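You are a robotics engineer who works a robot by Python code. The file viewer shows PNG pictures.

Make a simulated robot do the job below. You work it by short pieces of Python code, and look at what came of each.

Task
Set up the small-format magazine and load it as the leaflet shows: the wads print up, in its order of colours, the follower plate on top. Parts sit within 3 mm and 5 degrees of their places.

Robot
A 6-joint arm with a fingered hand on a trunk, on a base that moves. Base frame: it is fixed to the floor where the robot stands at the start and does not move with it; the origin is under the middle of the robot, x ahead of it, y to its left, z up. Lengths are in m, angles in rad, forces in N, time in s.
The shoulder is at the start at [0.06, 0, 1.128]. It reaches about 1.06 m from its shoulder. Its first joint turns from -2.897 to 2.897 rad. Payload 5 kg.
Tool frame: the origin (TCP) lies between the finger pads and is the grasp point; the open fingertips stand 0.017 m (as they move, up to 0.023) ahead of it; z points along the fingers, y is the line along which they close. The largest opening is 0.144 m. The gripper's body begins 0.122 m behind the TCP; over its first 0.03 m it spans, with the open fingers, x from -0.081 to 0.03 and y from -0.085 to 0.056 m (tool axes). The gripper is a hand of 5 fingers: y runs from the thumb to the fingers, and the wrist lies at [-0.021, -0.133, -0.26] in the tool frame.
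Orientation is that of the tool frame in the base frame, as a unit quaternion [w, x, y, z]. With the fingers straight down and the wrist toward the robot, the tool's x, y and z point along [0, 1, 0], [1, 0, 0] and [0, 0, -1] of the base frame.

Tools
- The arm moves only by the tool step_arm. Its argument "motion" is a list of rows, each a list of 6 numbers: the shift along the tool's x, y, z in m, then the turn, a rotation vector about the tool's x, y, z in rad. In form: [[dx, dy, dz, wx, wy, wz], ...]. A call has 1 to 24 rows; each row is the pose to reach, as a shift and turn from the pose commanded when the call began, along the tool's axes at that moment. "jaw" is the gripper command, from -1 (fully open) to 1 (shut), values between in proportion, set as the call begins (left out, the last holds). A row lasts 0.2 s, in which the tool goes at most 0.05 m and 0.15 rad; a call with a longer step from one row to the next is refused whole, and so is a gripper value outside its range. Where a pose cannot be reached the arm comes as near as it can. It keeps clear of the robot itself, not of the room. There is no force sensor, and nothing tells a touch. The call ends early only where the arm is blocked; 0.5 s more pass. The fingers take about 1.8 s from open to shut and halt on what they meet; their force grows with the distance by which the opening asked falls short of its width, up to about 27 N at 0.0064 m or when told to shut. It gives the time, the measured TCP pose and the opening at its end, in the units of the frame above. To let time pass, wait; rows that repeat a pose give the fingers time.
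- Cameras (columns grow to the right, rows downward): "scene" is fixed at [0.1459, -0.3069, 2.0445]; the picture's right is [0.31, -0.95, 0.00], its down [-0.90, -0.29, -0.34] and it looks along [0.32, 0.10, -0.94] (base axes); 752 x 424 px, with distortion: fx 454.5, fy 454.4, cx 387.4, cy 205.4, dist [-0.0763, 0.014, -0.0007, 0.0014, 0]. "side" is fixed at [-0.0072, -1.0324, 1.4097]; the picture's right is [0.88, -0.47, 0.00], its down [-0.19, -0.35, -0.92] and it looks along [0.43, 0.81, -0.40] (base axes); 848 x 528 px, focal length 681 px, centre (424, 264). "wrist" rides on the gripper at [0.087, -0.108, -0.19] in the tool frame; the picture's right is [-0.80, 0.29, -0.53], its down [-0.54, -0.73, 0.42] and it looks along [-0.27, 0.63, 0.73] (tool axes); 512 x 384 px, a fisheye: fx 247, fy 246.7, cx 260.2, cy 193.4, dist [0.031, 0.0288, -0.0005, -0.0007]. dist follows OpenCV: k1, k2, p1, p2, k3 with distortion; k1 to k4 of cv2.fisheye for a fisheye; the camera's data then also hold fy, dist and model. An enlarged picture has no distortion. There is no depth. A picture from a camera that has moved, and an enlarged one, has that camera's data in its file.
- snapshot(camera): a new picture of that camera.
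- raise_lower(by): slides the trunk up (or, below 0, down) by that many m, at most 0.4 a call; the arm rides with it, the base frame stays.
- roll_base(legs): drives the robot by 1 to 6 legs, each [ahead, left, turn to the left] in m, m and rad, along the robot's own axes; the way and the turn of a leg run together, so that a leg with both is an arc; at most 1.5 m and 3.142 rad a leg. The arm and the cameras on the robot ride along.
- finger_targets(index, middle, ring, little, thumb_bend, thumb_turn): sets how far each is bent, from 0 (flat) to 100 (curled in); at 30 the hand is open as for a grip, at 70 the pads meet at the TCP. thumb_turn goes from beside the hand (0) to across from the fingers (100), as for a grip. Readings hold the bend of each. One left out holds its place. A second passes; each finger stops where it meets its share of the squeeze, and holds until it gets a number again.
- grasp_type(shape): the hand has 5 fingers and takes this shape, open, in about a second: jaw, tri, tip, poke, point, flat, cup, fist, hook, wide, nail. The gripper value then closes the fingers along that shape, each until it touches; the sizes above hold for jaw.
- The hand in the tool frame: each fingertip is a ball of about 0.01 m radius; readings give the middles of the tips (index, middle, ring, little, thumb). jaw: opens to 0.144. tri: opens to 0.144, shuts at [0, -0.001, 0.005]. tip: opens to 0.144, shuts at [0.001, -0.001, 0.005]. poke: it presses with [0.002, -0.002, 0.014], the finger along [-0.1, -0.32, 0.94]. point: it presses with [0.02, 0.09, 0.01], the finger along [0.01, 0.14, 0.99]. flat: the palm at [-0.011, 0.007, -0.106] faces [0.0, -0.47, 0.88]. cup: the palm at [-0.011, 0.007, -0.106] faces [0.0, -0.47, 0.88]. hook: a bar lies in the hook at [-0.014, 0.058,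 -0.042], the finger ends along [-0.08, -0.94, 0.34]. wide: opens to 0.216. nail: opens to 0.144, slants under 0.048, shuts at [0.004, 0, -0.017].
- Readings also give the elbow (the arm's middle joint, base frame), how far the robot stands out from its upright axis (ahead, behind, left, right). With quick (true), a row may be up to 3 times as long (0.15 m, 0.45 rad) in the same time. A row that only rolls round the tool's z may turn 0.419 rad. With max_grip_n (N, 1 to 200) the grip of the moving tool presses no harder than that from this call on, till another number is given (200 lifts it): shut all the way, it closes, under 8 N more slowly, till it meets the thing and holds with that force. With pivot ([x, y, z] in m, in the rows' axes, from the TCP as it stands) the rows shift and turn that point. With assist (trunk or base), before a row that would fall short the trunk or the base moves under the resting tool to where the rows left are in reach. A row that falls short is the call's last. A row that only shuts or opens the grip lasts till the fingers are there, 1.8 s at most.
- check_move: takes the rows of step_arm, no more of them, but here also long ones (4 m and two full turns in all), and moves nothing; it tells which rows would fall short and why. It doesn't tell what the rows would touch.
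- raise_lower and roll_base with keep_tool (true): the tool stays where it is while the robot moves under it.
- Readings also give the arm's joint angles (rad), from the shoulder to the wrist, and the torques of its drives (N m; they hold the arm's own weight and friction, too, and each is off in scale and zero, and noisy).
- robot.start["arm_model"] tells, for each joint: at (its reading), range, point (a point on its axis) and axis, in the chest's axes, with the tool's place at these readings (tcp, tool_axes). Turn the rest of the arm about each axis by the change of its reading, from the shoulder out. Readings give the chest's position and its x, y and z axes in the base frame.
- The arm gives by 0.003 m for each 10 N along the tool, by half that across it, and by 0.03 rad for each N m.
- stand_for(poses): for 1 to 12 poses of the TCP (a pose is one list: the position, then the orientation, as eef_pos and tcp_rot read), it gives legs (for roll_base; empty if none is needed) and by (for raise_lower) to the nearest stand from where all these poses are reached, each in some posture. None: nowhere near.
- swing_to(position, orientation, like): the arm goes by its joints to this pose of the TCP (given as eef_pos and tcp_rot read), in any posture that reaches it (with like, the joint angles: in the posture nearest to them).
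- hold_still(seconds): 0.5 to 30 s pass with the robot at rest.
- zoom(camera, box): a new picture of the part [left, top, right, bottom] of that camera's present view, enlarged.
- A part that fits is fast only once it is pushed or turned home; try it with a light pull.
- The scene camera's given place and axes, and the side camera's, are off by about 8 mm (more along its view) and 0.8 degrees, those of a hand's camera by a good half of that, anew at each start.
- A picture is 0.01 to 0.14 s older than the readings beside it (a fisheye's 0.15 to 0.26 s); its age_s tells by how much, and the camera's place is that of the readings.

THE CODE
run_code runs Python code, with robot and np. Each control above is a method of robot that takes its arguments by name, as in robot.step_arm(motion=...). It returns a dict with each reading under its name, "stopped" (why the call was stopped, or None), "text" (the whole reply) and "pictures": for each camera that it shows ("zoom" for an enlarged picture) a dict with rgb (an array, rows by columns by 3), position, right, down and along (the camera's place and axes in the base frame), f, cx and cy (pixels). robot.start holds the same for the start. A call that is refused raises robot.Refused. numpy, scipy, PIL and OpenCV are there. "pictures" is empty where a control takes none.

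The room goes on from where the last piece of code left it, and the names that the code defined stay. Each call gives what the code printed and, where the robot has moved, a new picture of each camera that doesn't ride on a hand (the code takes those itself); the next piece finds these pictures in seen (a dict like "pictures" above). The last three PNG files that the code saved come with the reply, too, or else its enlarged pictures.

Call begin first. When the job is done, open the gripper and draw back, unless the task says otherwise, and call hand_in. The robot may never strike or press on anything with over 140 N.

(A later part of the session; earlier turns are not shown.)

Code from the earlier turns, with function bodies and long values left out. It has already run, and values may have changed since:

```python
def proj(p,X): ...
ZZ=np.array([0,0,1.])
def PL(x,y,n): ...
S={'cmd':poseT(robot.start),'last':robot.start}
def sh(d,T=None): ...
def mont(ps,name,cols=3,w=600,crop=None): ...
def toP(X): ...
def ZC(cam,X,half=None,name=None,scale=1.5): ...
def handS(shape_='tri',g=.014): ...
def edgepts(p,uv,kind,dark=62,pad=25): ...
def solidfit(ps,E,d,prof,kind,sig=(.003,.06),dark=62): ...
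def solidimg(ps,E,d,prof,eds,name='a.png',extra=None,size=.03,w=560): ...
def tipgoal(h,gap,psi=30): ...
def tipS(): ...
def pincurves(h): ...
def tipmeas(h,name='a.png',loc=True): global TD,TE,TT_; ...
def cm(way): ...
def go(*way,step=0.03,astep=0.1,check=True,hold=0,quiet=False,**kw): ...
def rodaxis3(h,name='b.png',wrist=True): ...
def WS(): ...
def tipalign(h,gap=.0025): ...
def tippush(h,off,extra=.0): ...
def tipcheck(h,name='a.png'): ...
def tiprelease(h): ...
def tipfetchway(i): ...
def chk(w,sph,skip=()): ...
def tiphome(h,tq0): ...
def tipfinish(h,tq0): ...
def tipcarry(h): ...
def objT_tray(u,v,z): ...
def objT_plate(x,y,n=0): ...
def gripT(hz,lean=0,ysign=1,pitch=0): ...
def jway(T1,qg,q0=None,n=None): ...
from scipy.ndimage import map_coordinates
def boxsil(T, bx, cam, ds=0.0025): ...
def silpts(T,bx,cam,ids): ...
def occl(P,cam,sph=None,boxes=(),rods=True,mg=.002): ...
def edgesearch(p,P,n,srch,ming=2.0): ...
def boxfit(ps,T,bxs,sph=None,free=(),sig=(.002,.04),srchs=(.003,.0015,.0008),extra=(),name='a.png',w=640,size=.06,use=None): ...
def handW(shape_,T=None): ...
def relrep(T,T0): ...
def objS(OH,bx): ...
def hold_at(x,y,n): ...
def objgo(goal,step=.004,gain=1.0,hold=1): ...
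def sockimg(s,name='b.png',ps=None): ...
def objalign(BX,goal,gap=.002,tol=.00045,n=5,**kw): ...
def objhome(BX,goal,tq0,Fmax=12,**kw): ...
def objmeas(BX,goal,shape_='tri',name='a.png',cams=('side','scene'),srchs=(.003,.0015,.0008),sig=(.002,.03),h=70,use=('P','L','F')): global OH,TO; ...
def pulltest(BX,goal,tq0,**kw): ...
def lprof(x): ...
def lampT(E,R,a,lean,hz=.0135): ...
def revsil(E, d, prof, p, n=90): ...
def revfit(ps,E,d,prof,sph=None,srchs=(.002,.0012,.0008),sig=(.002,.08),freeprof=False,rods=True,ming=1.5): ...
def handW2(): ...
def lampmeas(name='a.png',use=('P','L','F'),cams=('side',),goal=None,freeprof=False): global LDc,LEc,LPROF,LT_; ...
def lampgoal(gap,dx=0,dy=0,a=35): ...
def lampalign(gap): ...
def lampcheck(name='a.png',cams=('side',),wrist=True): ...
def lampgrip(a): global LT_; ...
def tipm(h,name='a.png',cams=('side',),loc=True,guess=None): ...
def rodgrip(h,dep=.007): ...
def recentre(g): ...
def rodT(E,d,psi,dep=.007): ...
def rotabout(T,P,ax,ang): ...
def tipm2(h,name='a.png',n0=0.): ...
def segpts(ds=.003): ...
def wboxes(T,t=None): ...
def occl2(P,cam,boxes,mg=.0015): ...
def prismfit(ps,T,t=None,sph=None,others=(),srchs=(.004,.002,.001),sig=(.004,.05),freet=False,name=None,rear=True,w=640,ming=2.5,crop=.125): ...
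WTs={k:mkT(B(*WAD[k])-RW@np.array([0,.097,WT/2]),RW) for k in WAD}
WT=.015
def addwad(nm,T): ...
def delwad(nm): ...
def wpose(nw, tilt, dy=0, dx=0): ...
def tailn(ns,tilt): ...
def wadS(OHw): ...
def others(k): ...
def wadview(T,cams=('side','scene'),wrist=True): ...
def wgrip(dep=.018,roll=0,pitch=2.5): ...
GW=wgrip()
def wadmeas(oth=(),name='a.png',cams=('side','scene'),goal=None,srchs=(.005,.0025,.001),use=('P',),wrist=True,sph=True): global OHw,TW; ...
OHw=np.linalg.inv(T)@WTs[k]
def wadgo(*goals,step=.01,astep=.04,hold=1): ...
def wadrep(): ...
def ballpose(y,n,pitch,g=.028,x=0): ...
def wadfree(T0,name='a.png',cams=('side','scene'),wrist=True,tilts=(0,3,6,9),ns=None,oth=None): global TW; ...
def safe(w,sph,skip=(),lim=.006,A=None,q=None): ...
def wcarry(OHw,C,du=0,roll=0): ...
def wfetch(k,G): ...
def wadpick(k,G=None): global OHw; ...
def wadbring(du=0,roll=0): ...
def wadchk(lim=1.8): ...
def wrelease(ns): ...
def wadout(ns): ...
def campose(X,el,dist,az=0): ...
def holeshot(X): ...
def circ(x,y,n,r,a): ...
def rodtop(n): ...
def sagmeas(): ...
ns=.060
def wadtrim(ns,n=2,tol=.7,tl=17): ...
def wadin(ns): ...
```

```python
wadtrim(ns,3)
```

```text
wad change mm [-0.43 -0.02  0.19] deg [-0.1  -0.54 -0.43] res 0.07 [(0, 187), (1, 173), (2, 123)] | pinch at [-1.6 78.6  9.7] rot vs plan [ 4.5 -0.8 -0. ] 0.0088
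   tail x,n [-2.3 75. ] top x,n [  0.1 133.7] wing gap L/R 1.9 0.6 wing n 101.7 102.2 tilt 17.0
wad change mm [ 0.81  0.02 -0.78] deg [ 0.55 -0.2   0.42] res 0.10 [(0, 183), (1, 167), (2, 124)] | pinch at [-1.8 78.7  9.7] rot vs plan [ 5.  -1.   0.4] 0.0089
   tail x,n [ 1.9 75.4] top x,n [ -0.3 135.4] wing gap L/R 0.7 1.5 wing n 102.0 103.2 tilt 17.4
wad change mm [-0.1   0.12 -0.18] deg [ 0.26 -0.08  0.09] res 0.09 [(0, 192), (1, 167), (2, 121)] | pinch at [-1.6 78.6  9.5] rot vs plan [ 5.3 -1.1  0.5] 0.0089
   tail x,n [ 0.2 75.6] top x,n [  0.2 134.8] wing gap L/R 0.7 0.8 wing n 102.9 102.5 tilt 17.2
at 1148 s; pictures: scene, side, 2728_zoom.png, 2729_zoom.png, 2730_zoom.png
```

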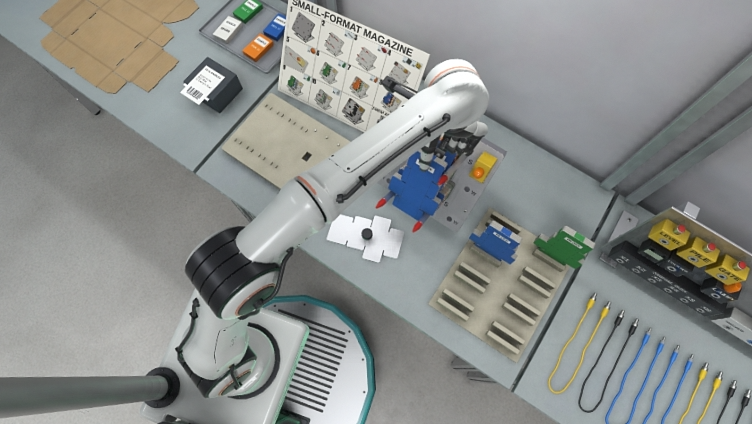

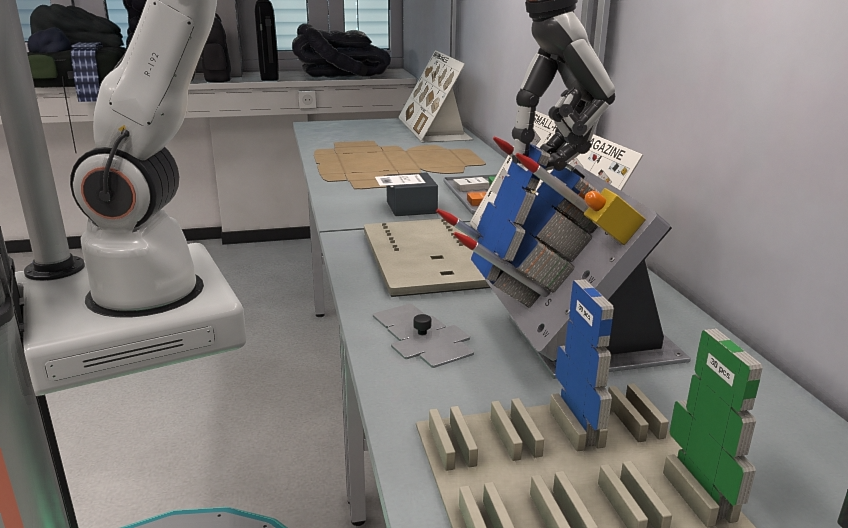

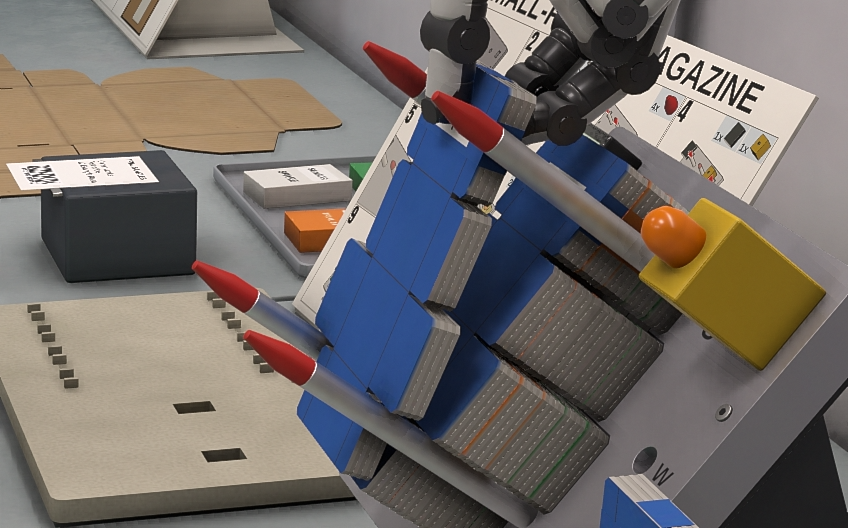

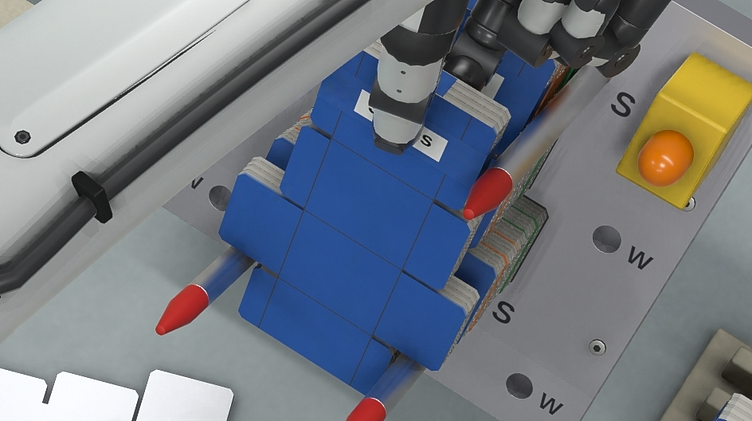

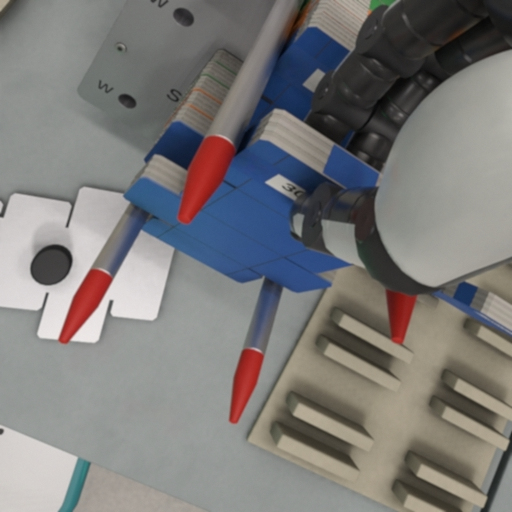

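```python
wadout(ns);sagmeas()
```

```text
reach True 16 16 q2min 0.04 q4min 1.36 q6 0.72..1.43 [('stk40', 3.5, 9), ('stk30', 17.1, 10), ('Rul', 19.3, 0)]
res 0.11 [(0, 187), (1, 166), (2, 145)]
   tail x,n [ 0.8 74.9] top x,n [ 1.  75.1] wing gap L/R 0.6 0.4 wing n 89.9 90.0 tilt 0.0
==> wad 6 mm [ 0.89 -2.63  0.02] deg [ 0.05 -0.05 -0.07]
ll tip base plate xyz [-0.94 -4.94  0.11] tilt [ 0.6 -1. ] [162, 161] 0.135
lr tip base plate xyz [ 0.34 -4.99  0.03] tilt [ 0.9 -1. ] [161, 161] 0.133
at 1157 s; pictures: scene, side, a.png
```

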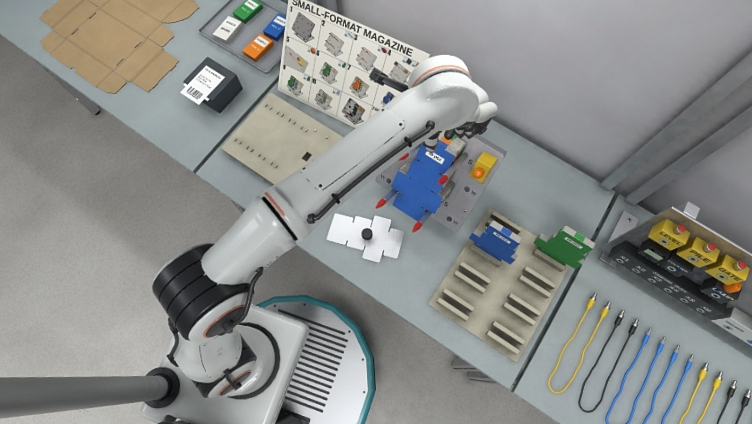

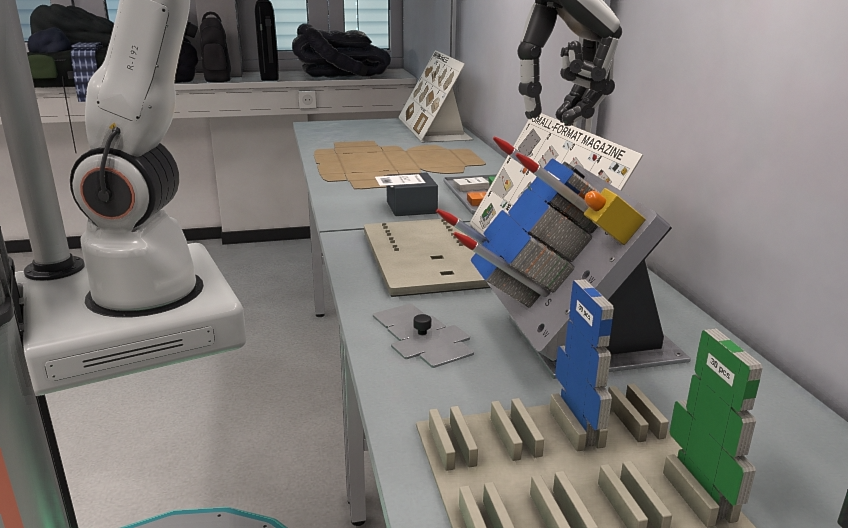

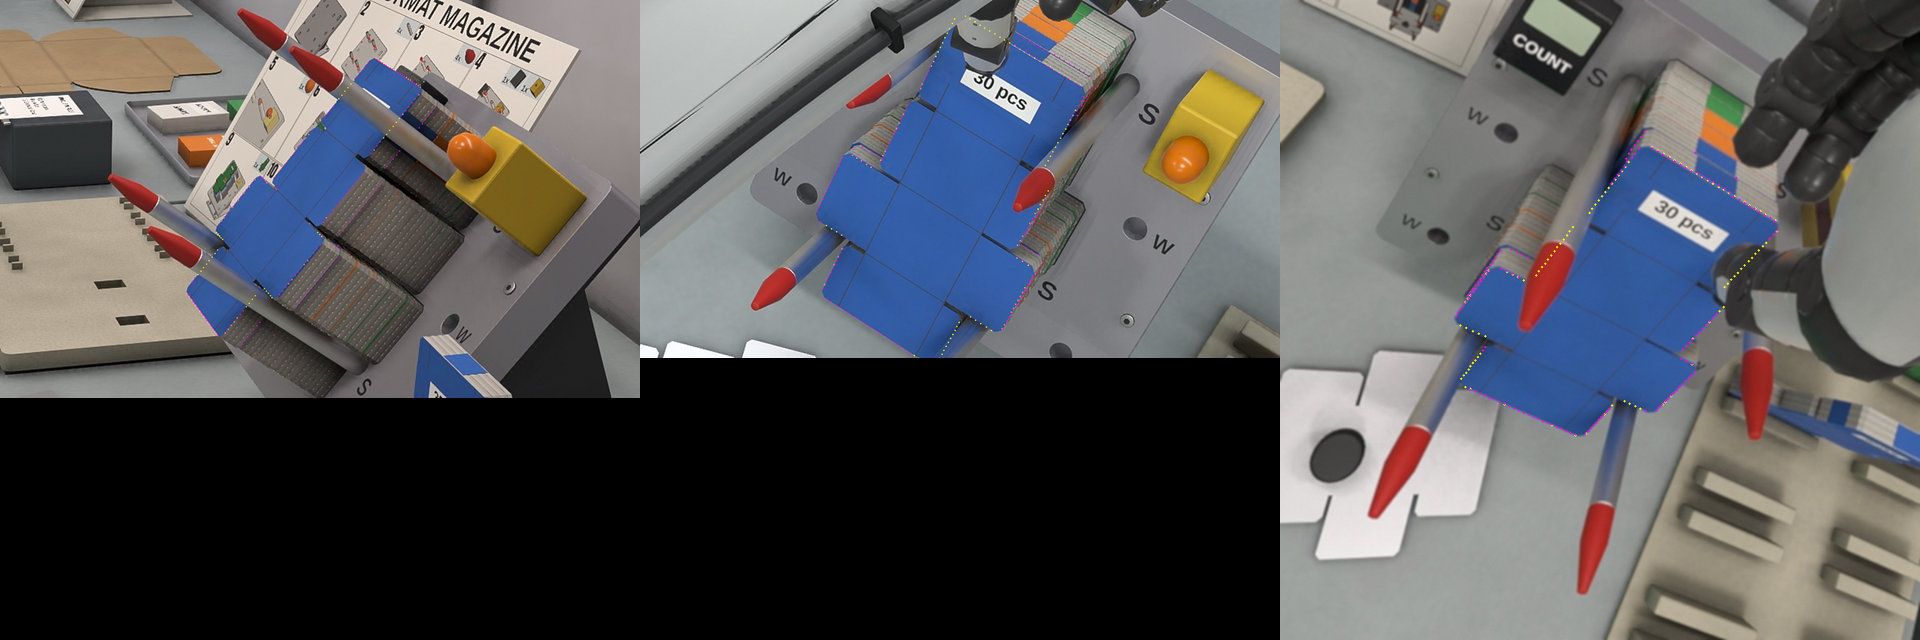

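```python
z=ZC('side',PL(.131,.09,-.016),half=71);z2=ZC('side',PL(.131,-.02,-.016),half=71)
def sideprof(z,y0,y1,x=.131):
    ns_=np.arange(.012,-.048,-.0001);ys=np.linspace(y0,y1,40);g=z['rgb'].astype(float)
    P=np.array([[PL(x,y,n) for y in ys] for n in ns_]);uv=proj(z,P.reshape(-1,3));v=np.stack([map_coordinates(g[...,c],[uv[:,1]-.5,uv[:,0]-.5],order=1) for c in range(3)],1).reshape(len(ns_),len(ys),3).mean(1)
    return ns_,v
for zz_,y0,y1 in ((z,.09,.115),(z2,-.04,0)):
    ns_,v=sideprof(zz_,y0,y1);g=v.mean(1);d=np.gradient(g)
    pk=[i for i in range(2,len(d)-2) if abs(d[i])>.25 and abs(d[i])>=abs(d[i-2:i+3]).max()]
    print([(round(ns_[i]*1000,1),round(d[i],1)) for i in pk])
mont([z,z2],'a.png',2,848)
```

```text
[(np.float64(11.8), np.float64(-0.3)), (np.float64(11.3), np.float64(-0.3)), (np.float64(10.5), np.float64(-2.5)), (np.float64(9.8), np.float64(3.5)), (np.float64(8.7), np.float64(1.2)), (np.float64(8.2), np.float64(1.0)), (np.float64(6.6), np.float64(0.3)), (np.float64(5.8), np.float64(0.5)), (np.float64(4.2), np.float64(0.4)), (np.float64(2.6), np.float64(0.9)), (np.float64(2.1), np.float64(-0.4)), (np.float64(1.8), np.float64(-0.3)), (np.float64(1.2), np.float64(10.6)), (np.float64(0.8), np.float64(-23.8)), (np.float64(-27.5), np.float64(-0.8)), (np.float64(-28.7), np.float64(-14.8)), (np.float64(-30.9), np.float64(0.3)), (np.float64(-31.8), np.float64(23.4))]
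[(np.float64(11.6), np.float64(-1.6)), (np.float64(10.2), np.float64(1.4)), (np.float64(8.7), np.float64(0.3)), (np.float64(7.6), np.float64(0.3)), (np.float64(7.3), np.float64(0.4)), (np.float64(6.5), np.float64(0.4)), (np.float64(5.9), np.float64(-0.4)), (np.float64(4.9), np.float64(-0.3)), (np.float64(4.5), np.float64(-0.5)), (np.float64(4.1), np.float64(-0.4)), (np.float64(3.2), np.float64(-0.4)), (np.float64(1.3), np.float64(3.6)), (np.float64(0.9), np.float64(-7.2)), (np.float64(-0.6), np.float64(0.4)), (np.float64(-1.0), np.float64(0.4)), (np.float64(-1.4), np.float64(0.3)), (np.float64(-4.5), np.float64(-0.3)), (np.float64(-5.1), np.float64(0.6)), (np.float64(-6.3), np.float64(0.8)), (np.float64(-7.2), np.float64(-0.3)), (np.float64(-7.8), np.float64(1.0)), (np.float64(-8.4), np.float64(-0.7)), (np.float64(-8.9), np.float64(0.8)), (np.float64(-9.6), np.float64(-0.4)), (np.float64(-10.3), np.float64(0.7)), (np.float64(-10.6), np.float64(-0.3)), (np.float64(-11.0), np.float64(-0.4)), (np.float64(-11.7), np.float64(0.6)), (np.float64(-12.8), np.float64(0.7)), (np.float64(-13.3), np.float64(-0.4)), (np.float64(-14.0), np.float64(0.8)), (np.float64(-15.1), np.float64(-0.4)), (np.float64(-15.7), np.float64(0.9)), (np.float64(-16.6), np.float64(0.8)), (np.float64(-17.5), np.float64(0.3)), (np.float64(-18.1), np.float64(-0.3)), (np.float64(-19.4), np.float64(-0.3)), (np.float64(-20.0), np.float64(-0.4)), (np.float64(-21.0), np.float64(-0.3)), (np.float64(-22.4), np.float64(-0.4)), (np.float64(-23.4), np.float64(0.3)), (np.float64(-23.8), np.float64(0.4)), (np.float64(-24.3), np.float64(0.3)), (np.float64(-26.9), np.float64(0.3)), (np.float64(-27.2), np.float64(-0.6)), (np.float64(-28.6), np.float64(-7.2)), (np.float64(-30.6), np.float64(-0.5)), (np.float64(-31.0), np.float64(-0.4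)), (np.float64(-31.6), np.float64(1.7)), (np.float64(-32.0), np.float64(-1.2)), (np.float64(-32.4), np.float64(-0.3)), (np.float64(-32.8), np.float64(-0.3)), (np.float64(-33.4), np.float64(0.5)), (np.float64(-33.7), np.float64(-0.5)), (np.float64(-34.5), np.float64(-0.3)), (np.float64(-34.8), np.float64(-0.3)), (np.float64(-36.1), np.float64(-0.3)), (np.float64(-36.8), np.float64(-0.4)), (np.float64(-37.3), np.float64(0.4)), (np.float64(-37.9), np.float64(-0.8)), (np.float64(-38.9), np.float64(-0.6)), (np.float64(-39.4), np.float64(-0.3)), (np.float64(-40.2), np.float64(-0.5)), (np.float64(-40.6), np.float64(-0.3)), (np.float64(-41.7), np.float64(-0.5)), (np.float64(-42.6), np.float64(-0.8)), (np.float64(-43.0), np.float64(-0.6)), (np.float64(-44.3), np.float64(-1.3)), (np.float64(-45.0), np.float64(0.3)), (np.float64(-45.7), np.float64(-0.8)), (np.float64(-46.1), np.float64(-0.6)), (np.float64(-46.6), np.float64(-0.3)), (np.float64(-47.2), np.float64(-0.5))]
at 1157 s; pictures: a.png
```

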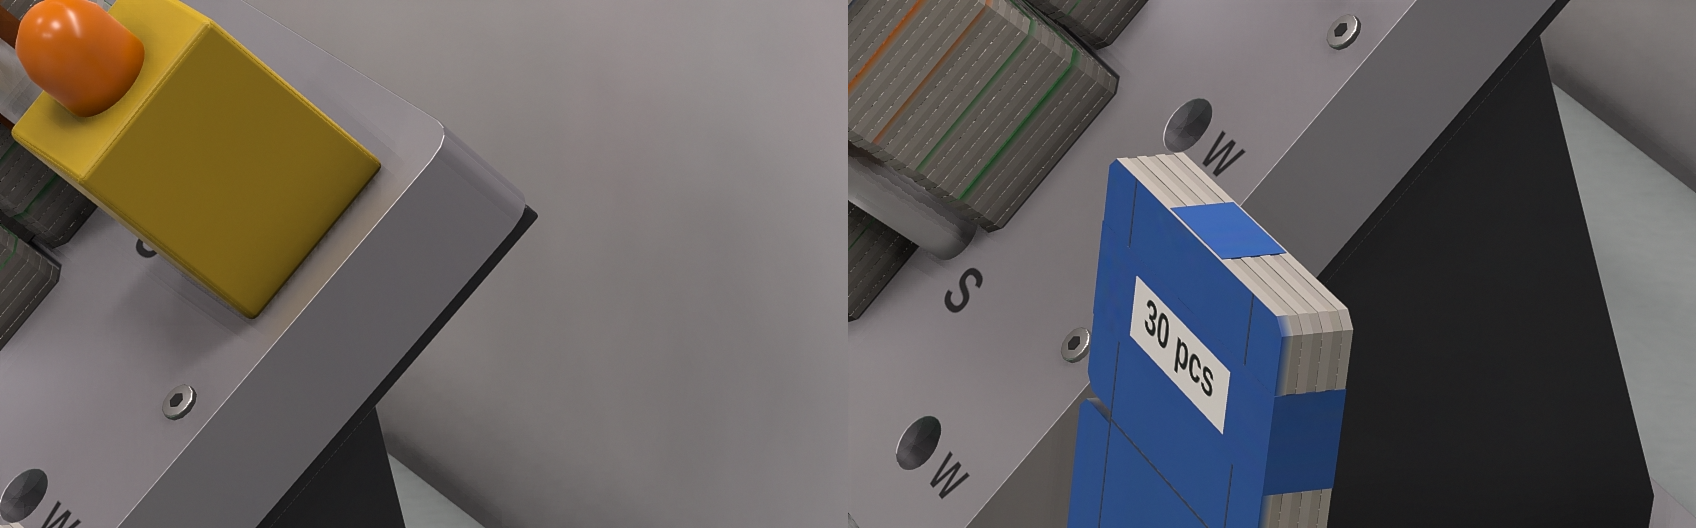

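```python
wadpick('C')
print(safe(wcarry(OHw,S['cmd'],0,0),np.r_[handS('tri',.015),wadS(OHw)],('table',))[0])
```

```text
reach True 29 29 q2min 0.15 q4min 1.24 q6 0.81..1.43 [('Tur', 54.3, 6), ('wadH0', 64.2, 28), ('lampP', 64.4, 18)]
wloc n=3 res=0.07 true B [ 0.6294 -0.3254  1.0808] true-cmd mm [-1.8  0.4 -0.3] deg [ 0.12 -0.09 -0.4 ]
in rack mm [-0.    0.11  0.12] deg [ 0.1   0.1  -0.13] 0.11 [(0, 196), (1, 134)]
wad change mm [-0.35 -0.75 -1.95] deg [-0.72 -0.8  -0.43] res 0.10 [(0, 205), (1, 149)] | pinch at [-0.6 79.1 10.2] rot vs plan [-0.9 -0.9 -0.3] 0.0098
   to goal mm [ 0.03 11.98 -1.15] deg [-0.77 -0.81 -0.36]
wad change mm [ 0.92  0.61 -0.16] deg [ 0.51 -0.76  0.25] res 0.09 [(0, 202), (1, 182)] | pinch at [-1.  78.5  9.7] rot vs plan [-0.4 -1.7 -0. ] 0.0098
   to goal mm [-0.3  52.03 -1.68] deg [-0.29 -1.57 -0.18]
reach True 38 38 q2min -0.32 q4min 1.16 q6 0.94..1.41 [('Tlr', 15.5, 37), ('Tll', 15.5, 37), ('plate', 35.0, 0)]
True
at 1171 s; pictures: scene, side, b.png
```

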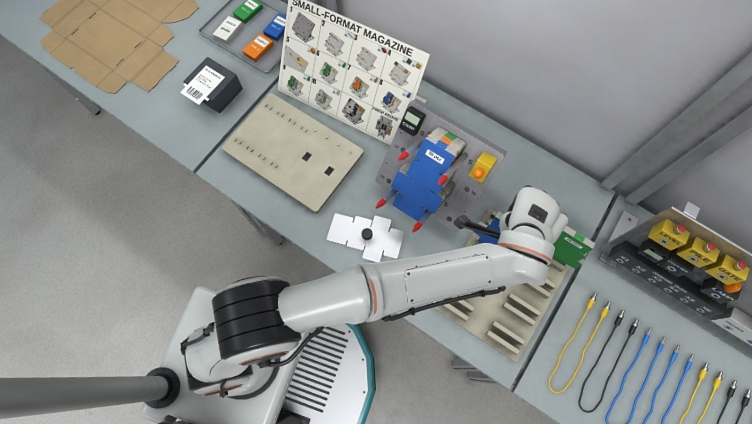

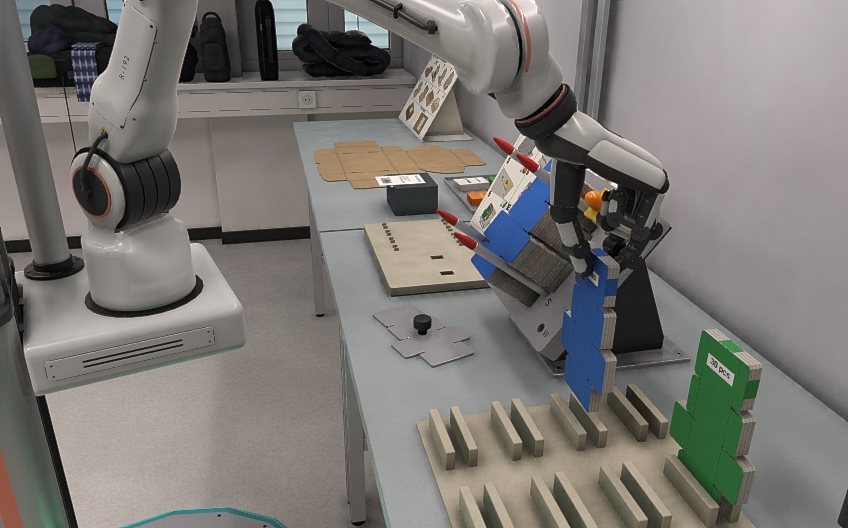

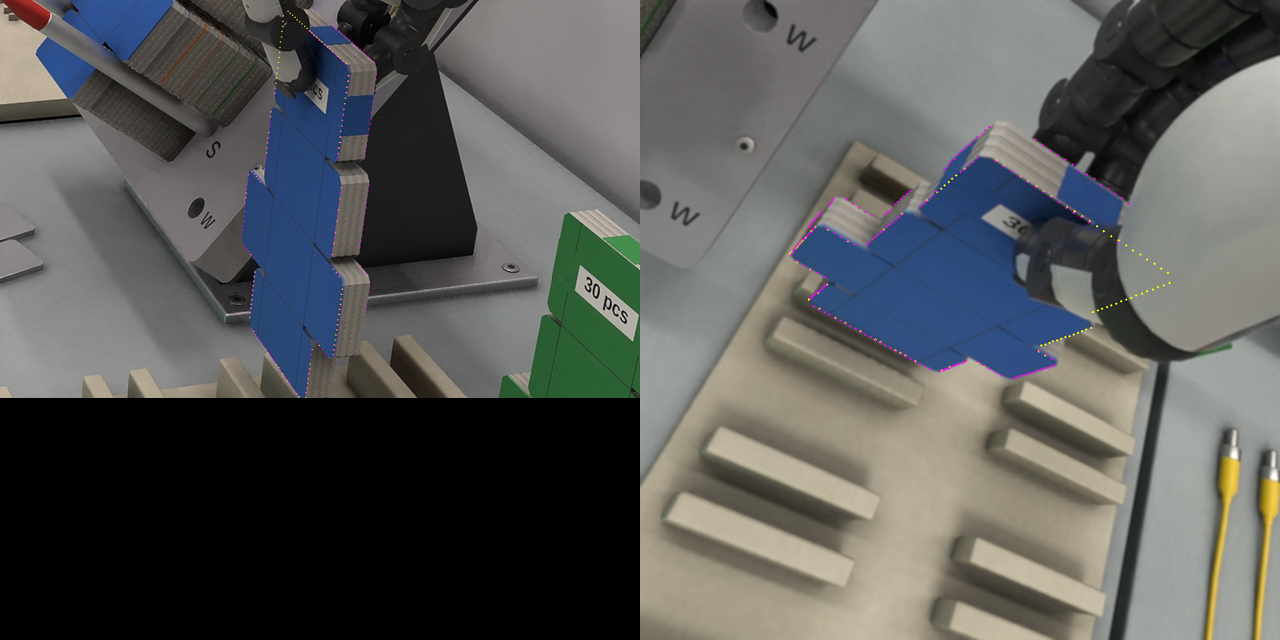

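```python
wadbring(0,0);ns=.090;wadin(ns);wadtrim(ns,3,.5)
```

```text
reach True 38 38 q2min -0.32 q4min 1.16 q6 0.94..1.41 [('Tlr', 15.5, 37), ('Tll', 15.5, 37), ('plate', 35.0, 0)]
wad change mm [ 0.76  0.12 -2.44] deg [ 2.16 -0.07 -0.02] res 0.09 [(0, 230), (1, 166), (2, 182)] | pinch at [-1.8 78.8  9.2] rot vs plan [ 1.8 -1.8 -0. ] 0.0091
   tail x,n [ -0.1 179. ] top x,n [ -0. 262.] wing gap L/R 6.4 6.5 wing n 210.7 210.4 tilt 24.5
wad change mm [-1.6   0.36 -1.53] deg [ 1.38  3.23 -0.24] res 0.10 [(0, 211), (1, 186), (2, 172)] | pinch at [-1.1 78.7  8.8] rot vs plan [ 3.2  1.5 -0.2] 0.0089
   tail x,n [ -1.1 152.5] top x,n [ -0.4 232.1] wing gap L/R 6.6 8.2 wing n 185.8 181.0 tilt 23.4
wad change mm [ 1.97  0.03 -0.3 ] deg [ 0.35 -2.16  0.73] res 0.11 [(0, 212), (1, 187), (2, 167)] | pinch at [-1.7 78.7  8.7] rot vs plan [ 3.5 -0.7  0.5] 0.009
   tail x,n [  3.2 121.7] top x,n [  0.6 193.9] wing gap L/R 4.0 4.2 wing n 149.6 152.9 tilt 21.1
Traceback (most recent call last):
  File "code215", line 1, in <module>
    wadbring(0,0);ns=.090;wadin(ns);wadtrim(ns,3,.5)
                          ~~~~~^^^^
  File "code209", line 4, in wadin
    if n1<.135: wadgo(wpose((.187+n1)/2-.005,21,.004,.0002),step=.008);wadmeas(others(None),None,srchs=(.003,.0015,.001));wadrep();wadchk()
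                                                                                                                                   ~~~~~~^^
  File "code188", line 3, in wadchk
    assert abs(P(0,-.1033,0)[0])<lim+1 and abs(P(0,.097,0)[0])<lim+1.5,'off centre'
           ^^^^^^^^^^^^^^^^^^^^^^^^^^^^^^^^^^^^^^^^^^^^^^^^^^^^^^^^^^^
AssertionError: off centre
at 1184 s; pictures: scene, side, a.png
```

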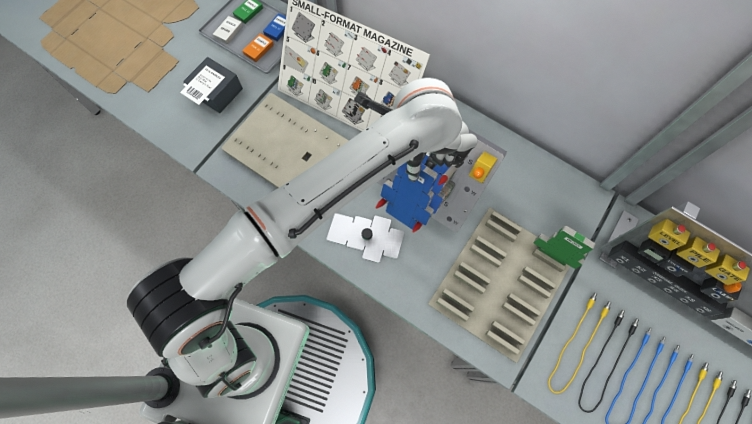

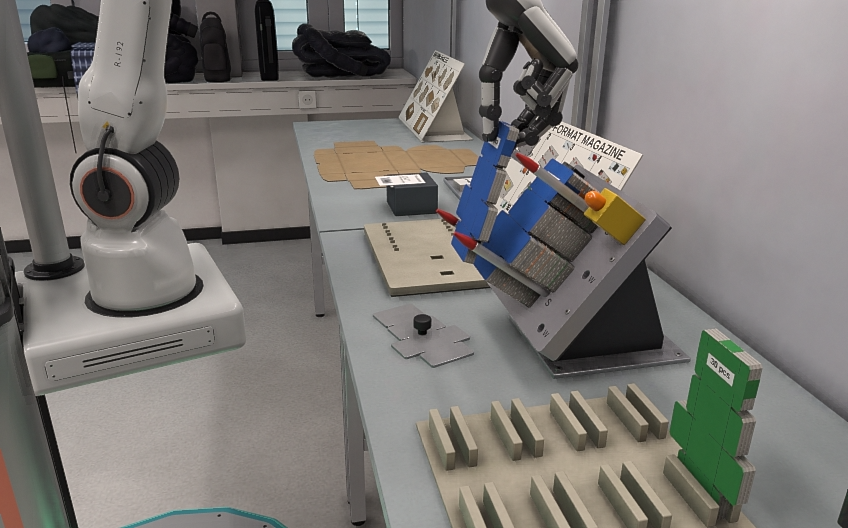

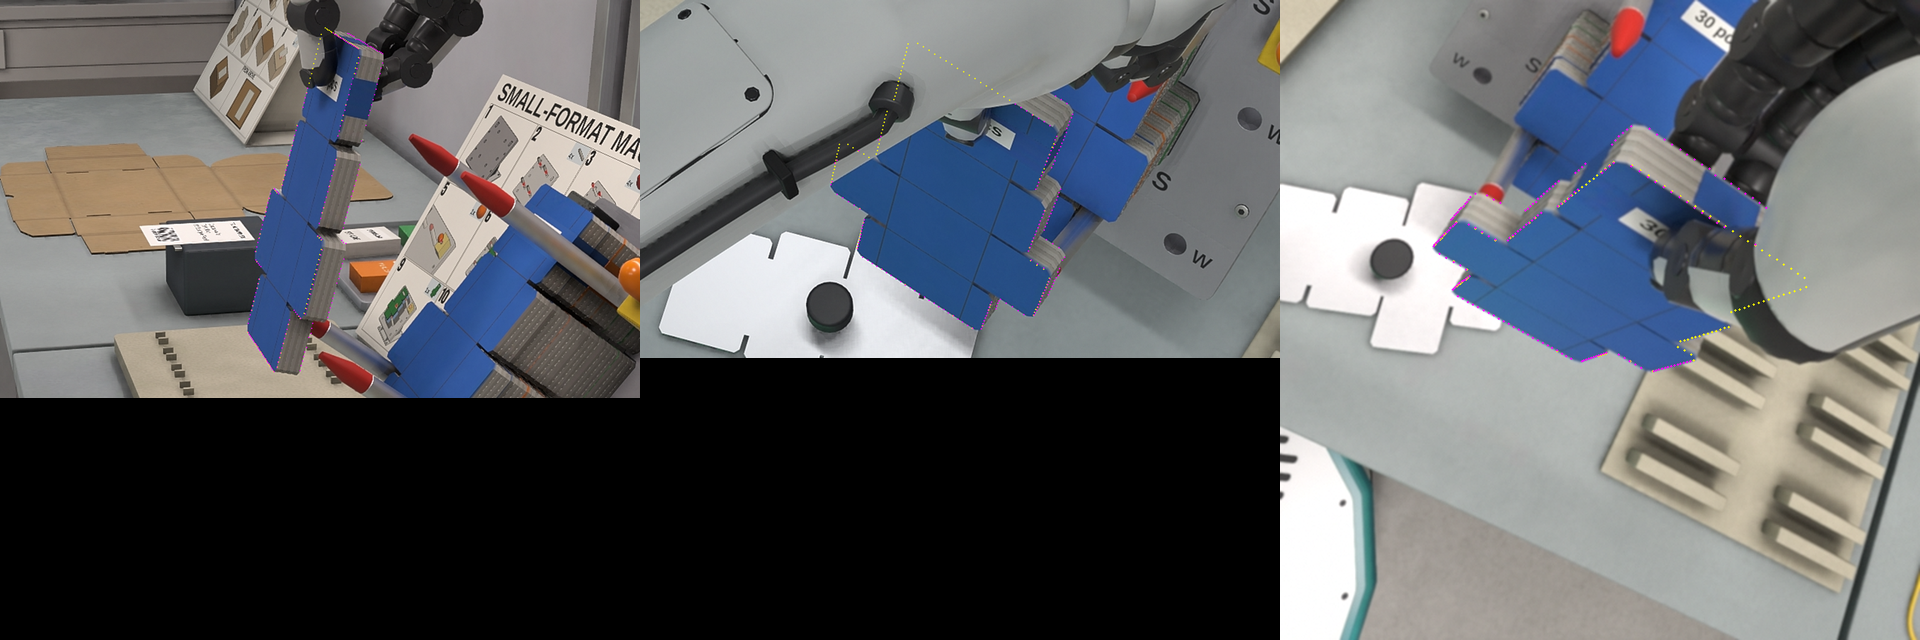

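```python
wadgo(wpose(.150,21,.004,0),step=.001,astep=.015);wadmeas(others(None),None,srchs=(.003,.0015,.001));wadrep();wadchk()
wadgo(wpose(tailn(ns,20)+.008,20,.003),step=.005);wadmeas(others(None),'b.png',srchs=(.003,.0015,.001));wadrep();wadchk()
```

```text
wad change mm [0.13 0.19 0.06] deg [ 0.   -0.03  0.08] res 0.11 [(0, 207), (1, 183), (2, 152)] | pinch at [-1.7 78.6  8.7] rot vs plan [ 3.5 -0.8  0.6] 0.009
   tail x,n [  0.7 119.7] top x,n [  0.6 191.9] wing gap L/R 3.1 2.9 wing n 148.8 149.6 tilt 21.1
wad change mm [ 0.6  -0.2  -0.32] deg [ 0.1  -0.04  0.09] res 0.12 [(0, 196), (1, 173), (2, 143)] | pinch at [-2.2 78.8  8.8] rot vs plan [ 3.6 -0.8  0.7] 0.009
   tail x,n [-0.4 99.5] top x,n [ -0.1 167.4] wing gap L/R 2.8 2.7 wing n 128.2 128.2 tilt 19.8
at 1187 s; pictures: scene, side, b.png
```

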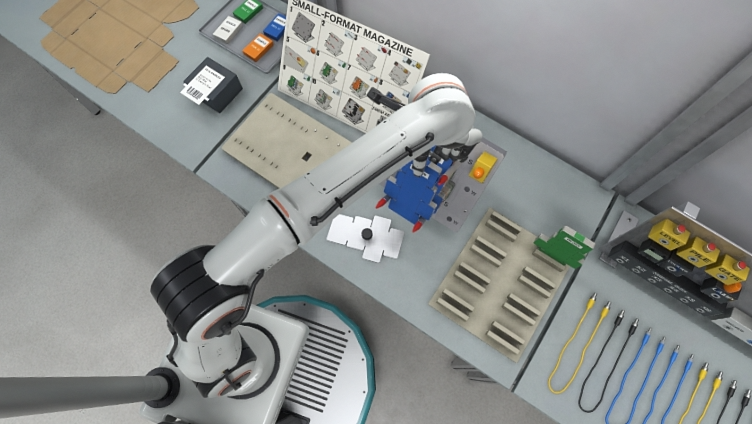

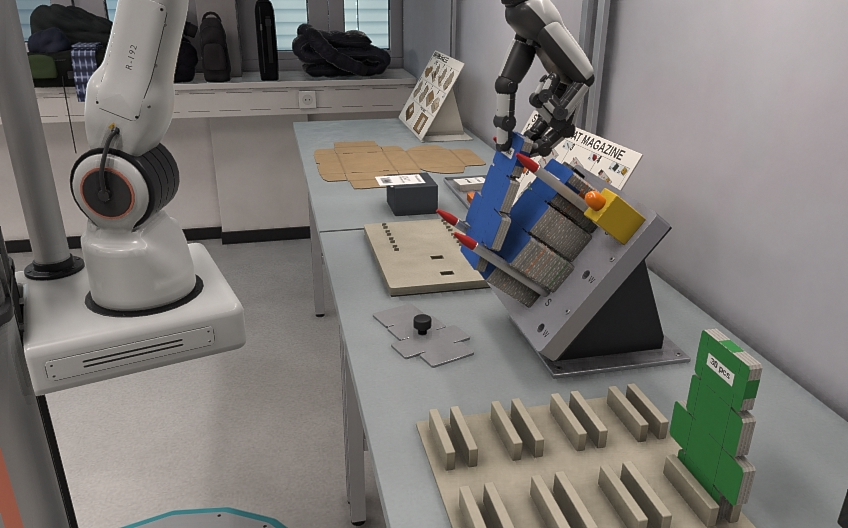

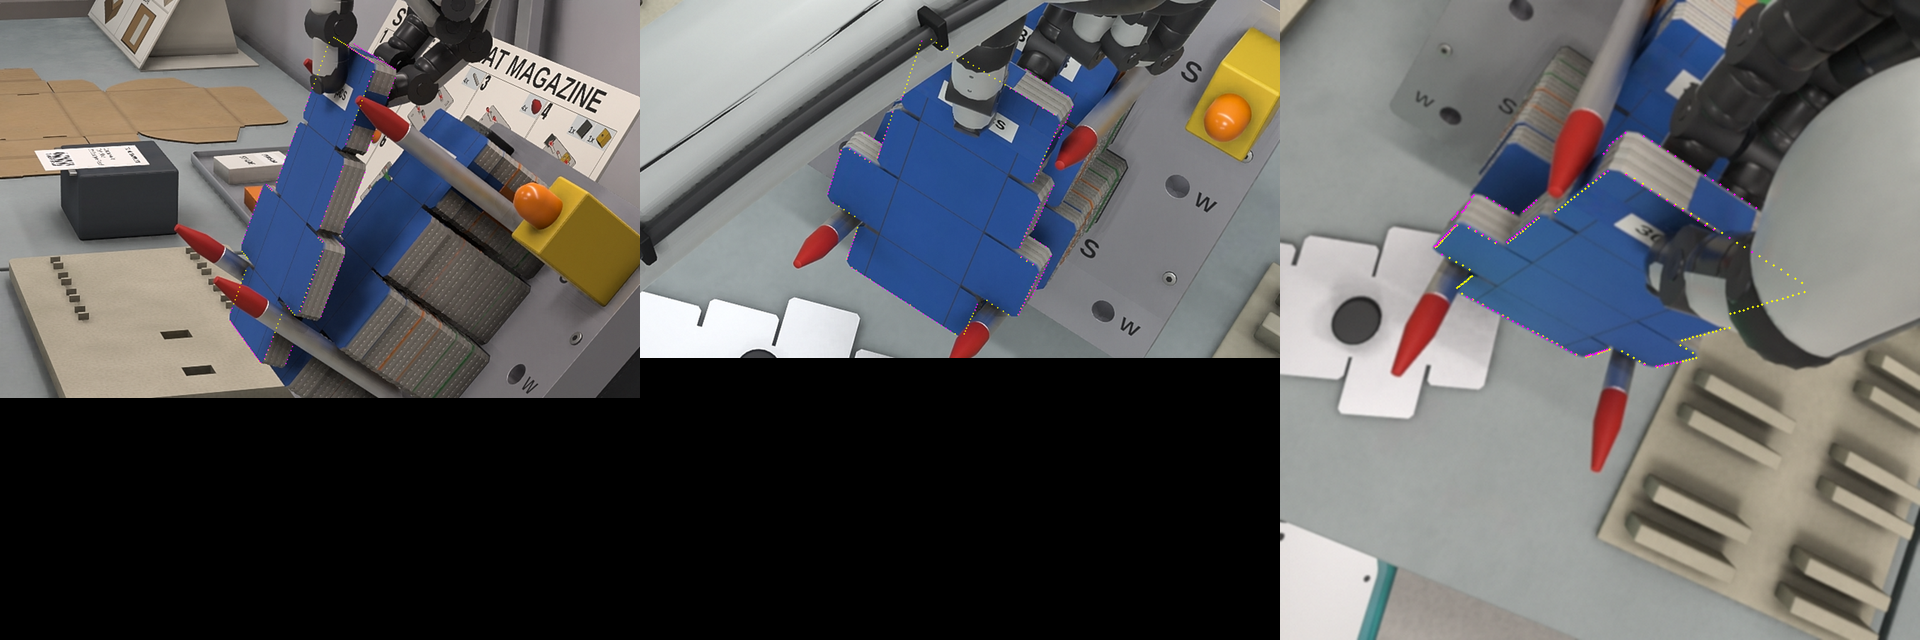

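```python
wadgo(wpose(tailn(ns,17)+.002,17,.0008,.0),step=.003,astep=.02);wadmeas(others(None),'b.png',srchs=(.003,.0015,.001));wadrep();wadtrim(ns,3,.5)
print(safe(wrelease(ns)+[ballpose(.15,max(.13,ns+.06),10)],handS('tri',.03),lim=.002)[0])
```

```text
wad change mm [-0.32  0.03 -0.13] deg [ 0.14  0.03 -0.06] res 0.10 [(0, 195), (1, 170), (2, 129)] | pinch at [-1.9 78.8  8.8] rot vs plan [ 3.8 -0.8  0.6] 0.009
   tail x,n [ 0.8 91.4] top x,n [  0.1 150.7] wing gap L/R 0.6 0.9 wing n 118.3 118.6 tilt 17.2
wad change mm [-0.19  0.58  0.4 ] deg [ 0.12 -0.02  0.07] res 0.11 [(0, 196), (1, 168), (2, 127)] | pinch at [-1.6 78.2  8.2] rot vs plan [ 3.9 -0.8  0.7] 0.009
   tail x,n [ 0.1 90.6] top x,n [  0.2 149.3] wing gap L/R 0.9 1.1 wing n 118.0 117.2 tilt 17.0
reach True 18 18 q2min 0.01 q4min 1.34 q6 0.74..1.40 [('stk50', 3.7, 8), ('stk40', 17.1, 9), ('Rul', 18.4, 0)]
True
at 1190 s; pictures: scene, side, b.png
```

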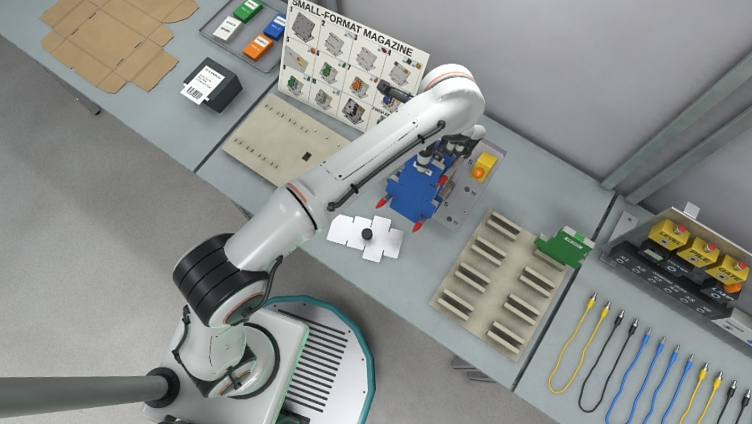

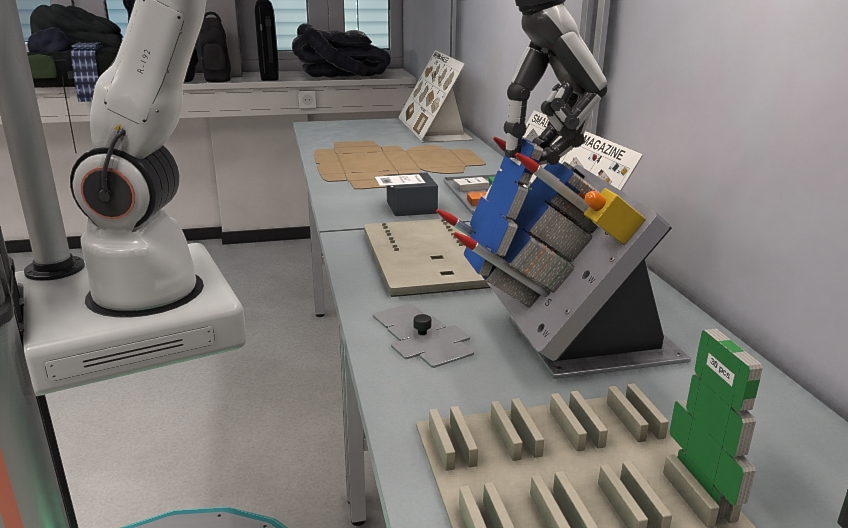

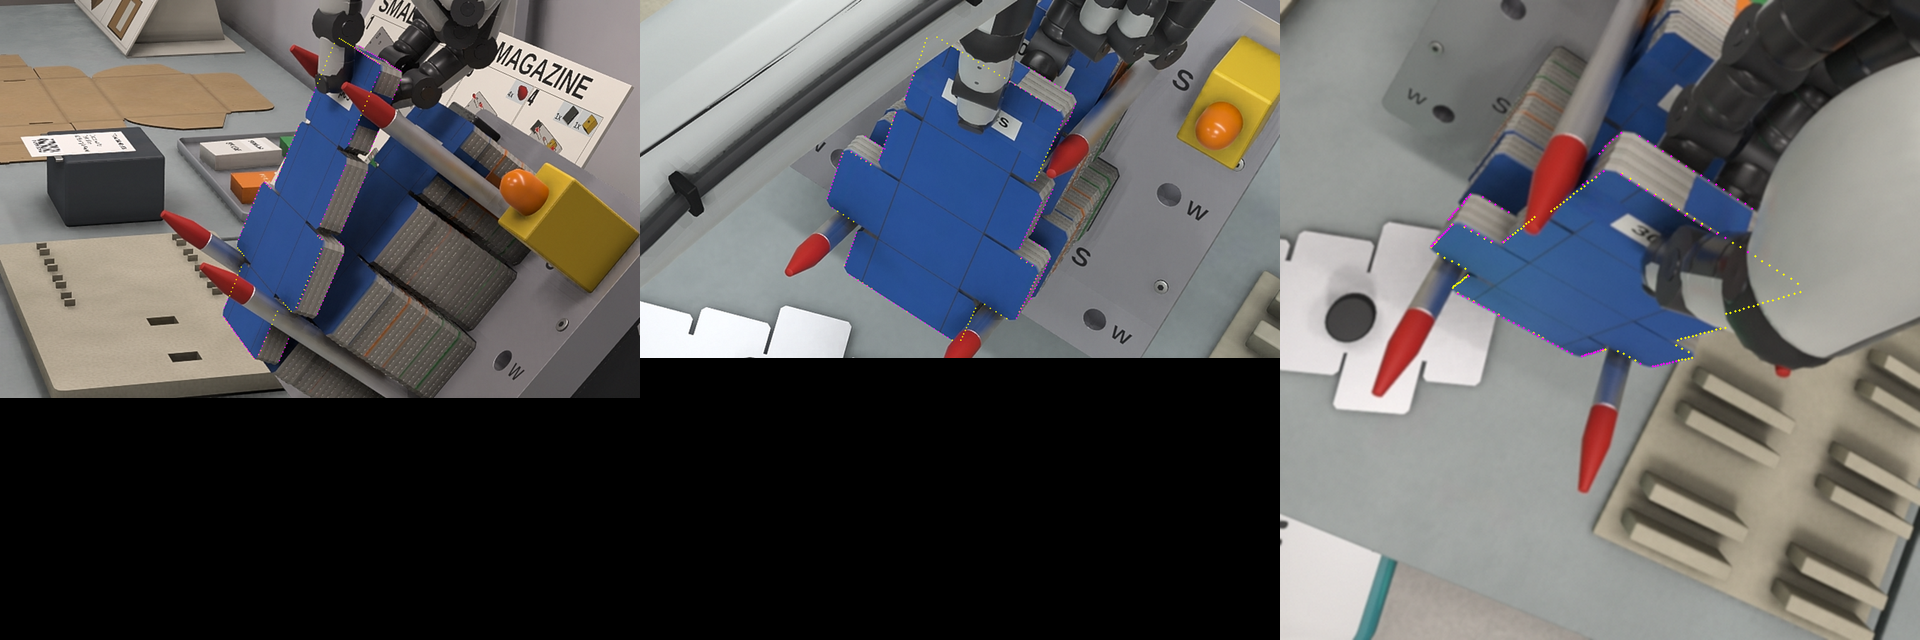

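```python
wadout(ns);sagmeas()
Gw=WTs['H']@GW
for G_,nm_ in ((GW,'std'),(wgrip(roll=10),'r10'),(wgrip(roll=15),'r15')):
    Gw=WTs['H']@G_;w=wfetch('H',G_)+[Gw,sh(ZZ*.05,Gw)];print(nm_,safe(w,handS('tri',.036),('wadH',))[0])
```

```text
reach True 15 15 q2min 0.01 q4min 1.41 q6 0.74..1.40 [('stk50', 3.7, 8), ('stk40', 17.1, 9), ('Rul', 18.4, 0)]
res 0.11 [(0, 186), (1, 169), (2, 140)]
   tail x,n [-1.  89.8] top x,n [-0.6 90.4] wing gap L/R 0.4 0.3 wing n 104.9 104.9 tilt 0.2
==> wad 7 mm [-0.81 -3.32  0.09] deg [ 0.18 -0.04 -0.1 ]
ll tip base plate xyz [-0.79 -5.12  0.17] tilt [ 0.5 -1. ] [162, 162] 0.127
lr tip base plate xyz [ 0.4  -5.    0.09] tilt [ 1.  -1.4] [161, 161] 0.153
reach True 42 42 q2min 0.15 q4min 0.56 q6 1.19..1.44 [('Tur', 58.5, 6), ('Rur', 69.8, 7), ('stk60', 72.2, 0)]
std True
reach True 42 42 q2min 0.10 q4min 0.87 q6 0.92..1.44 [('Tur', 58.6, 6), ('Rur', 69.1, 7), ('stk60', 72.2, 0)]
r10 True
reach True 42 42 q2min 0.08 q4min 0.98 q6 0.79..1.44 [('Tur', 58.6, 6), ('Rur', 68.8, 7), ('stk60', 72.2, 0)]
r15 True
at 1200 s; pictures: scene, side, a.png
```

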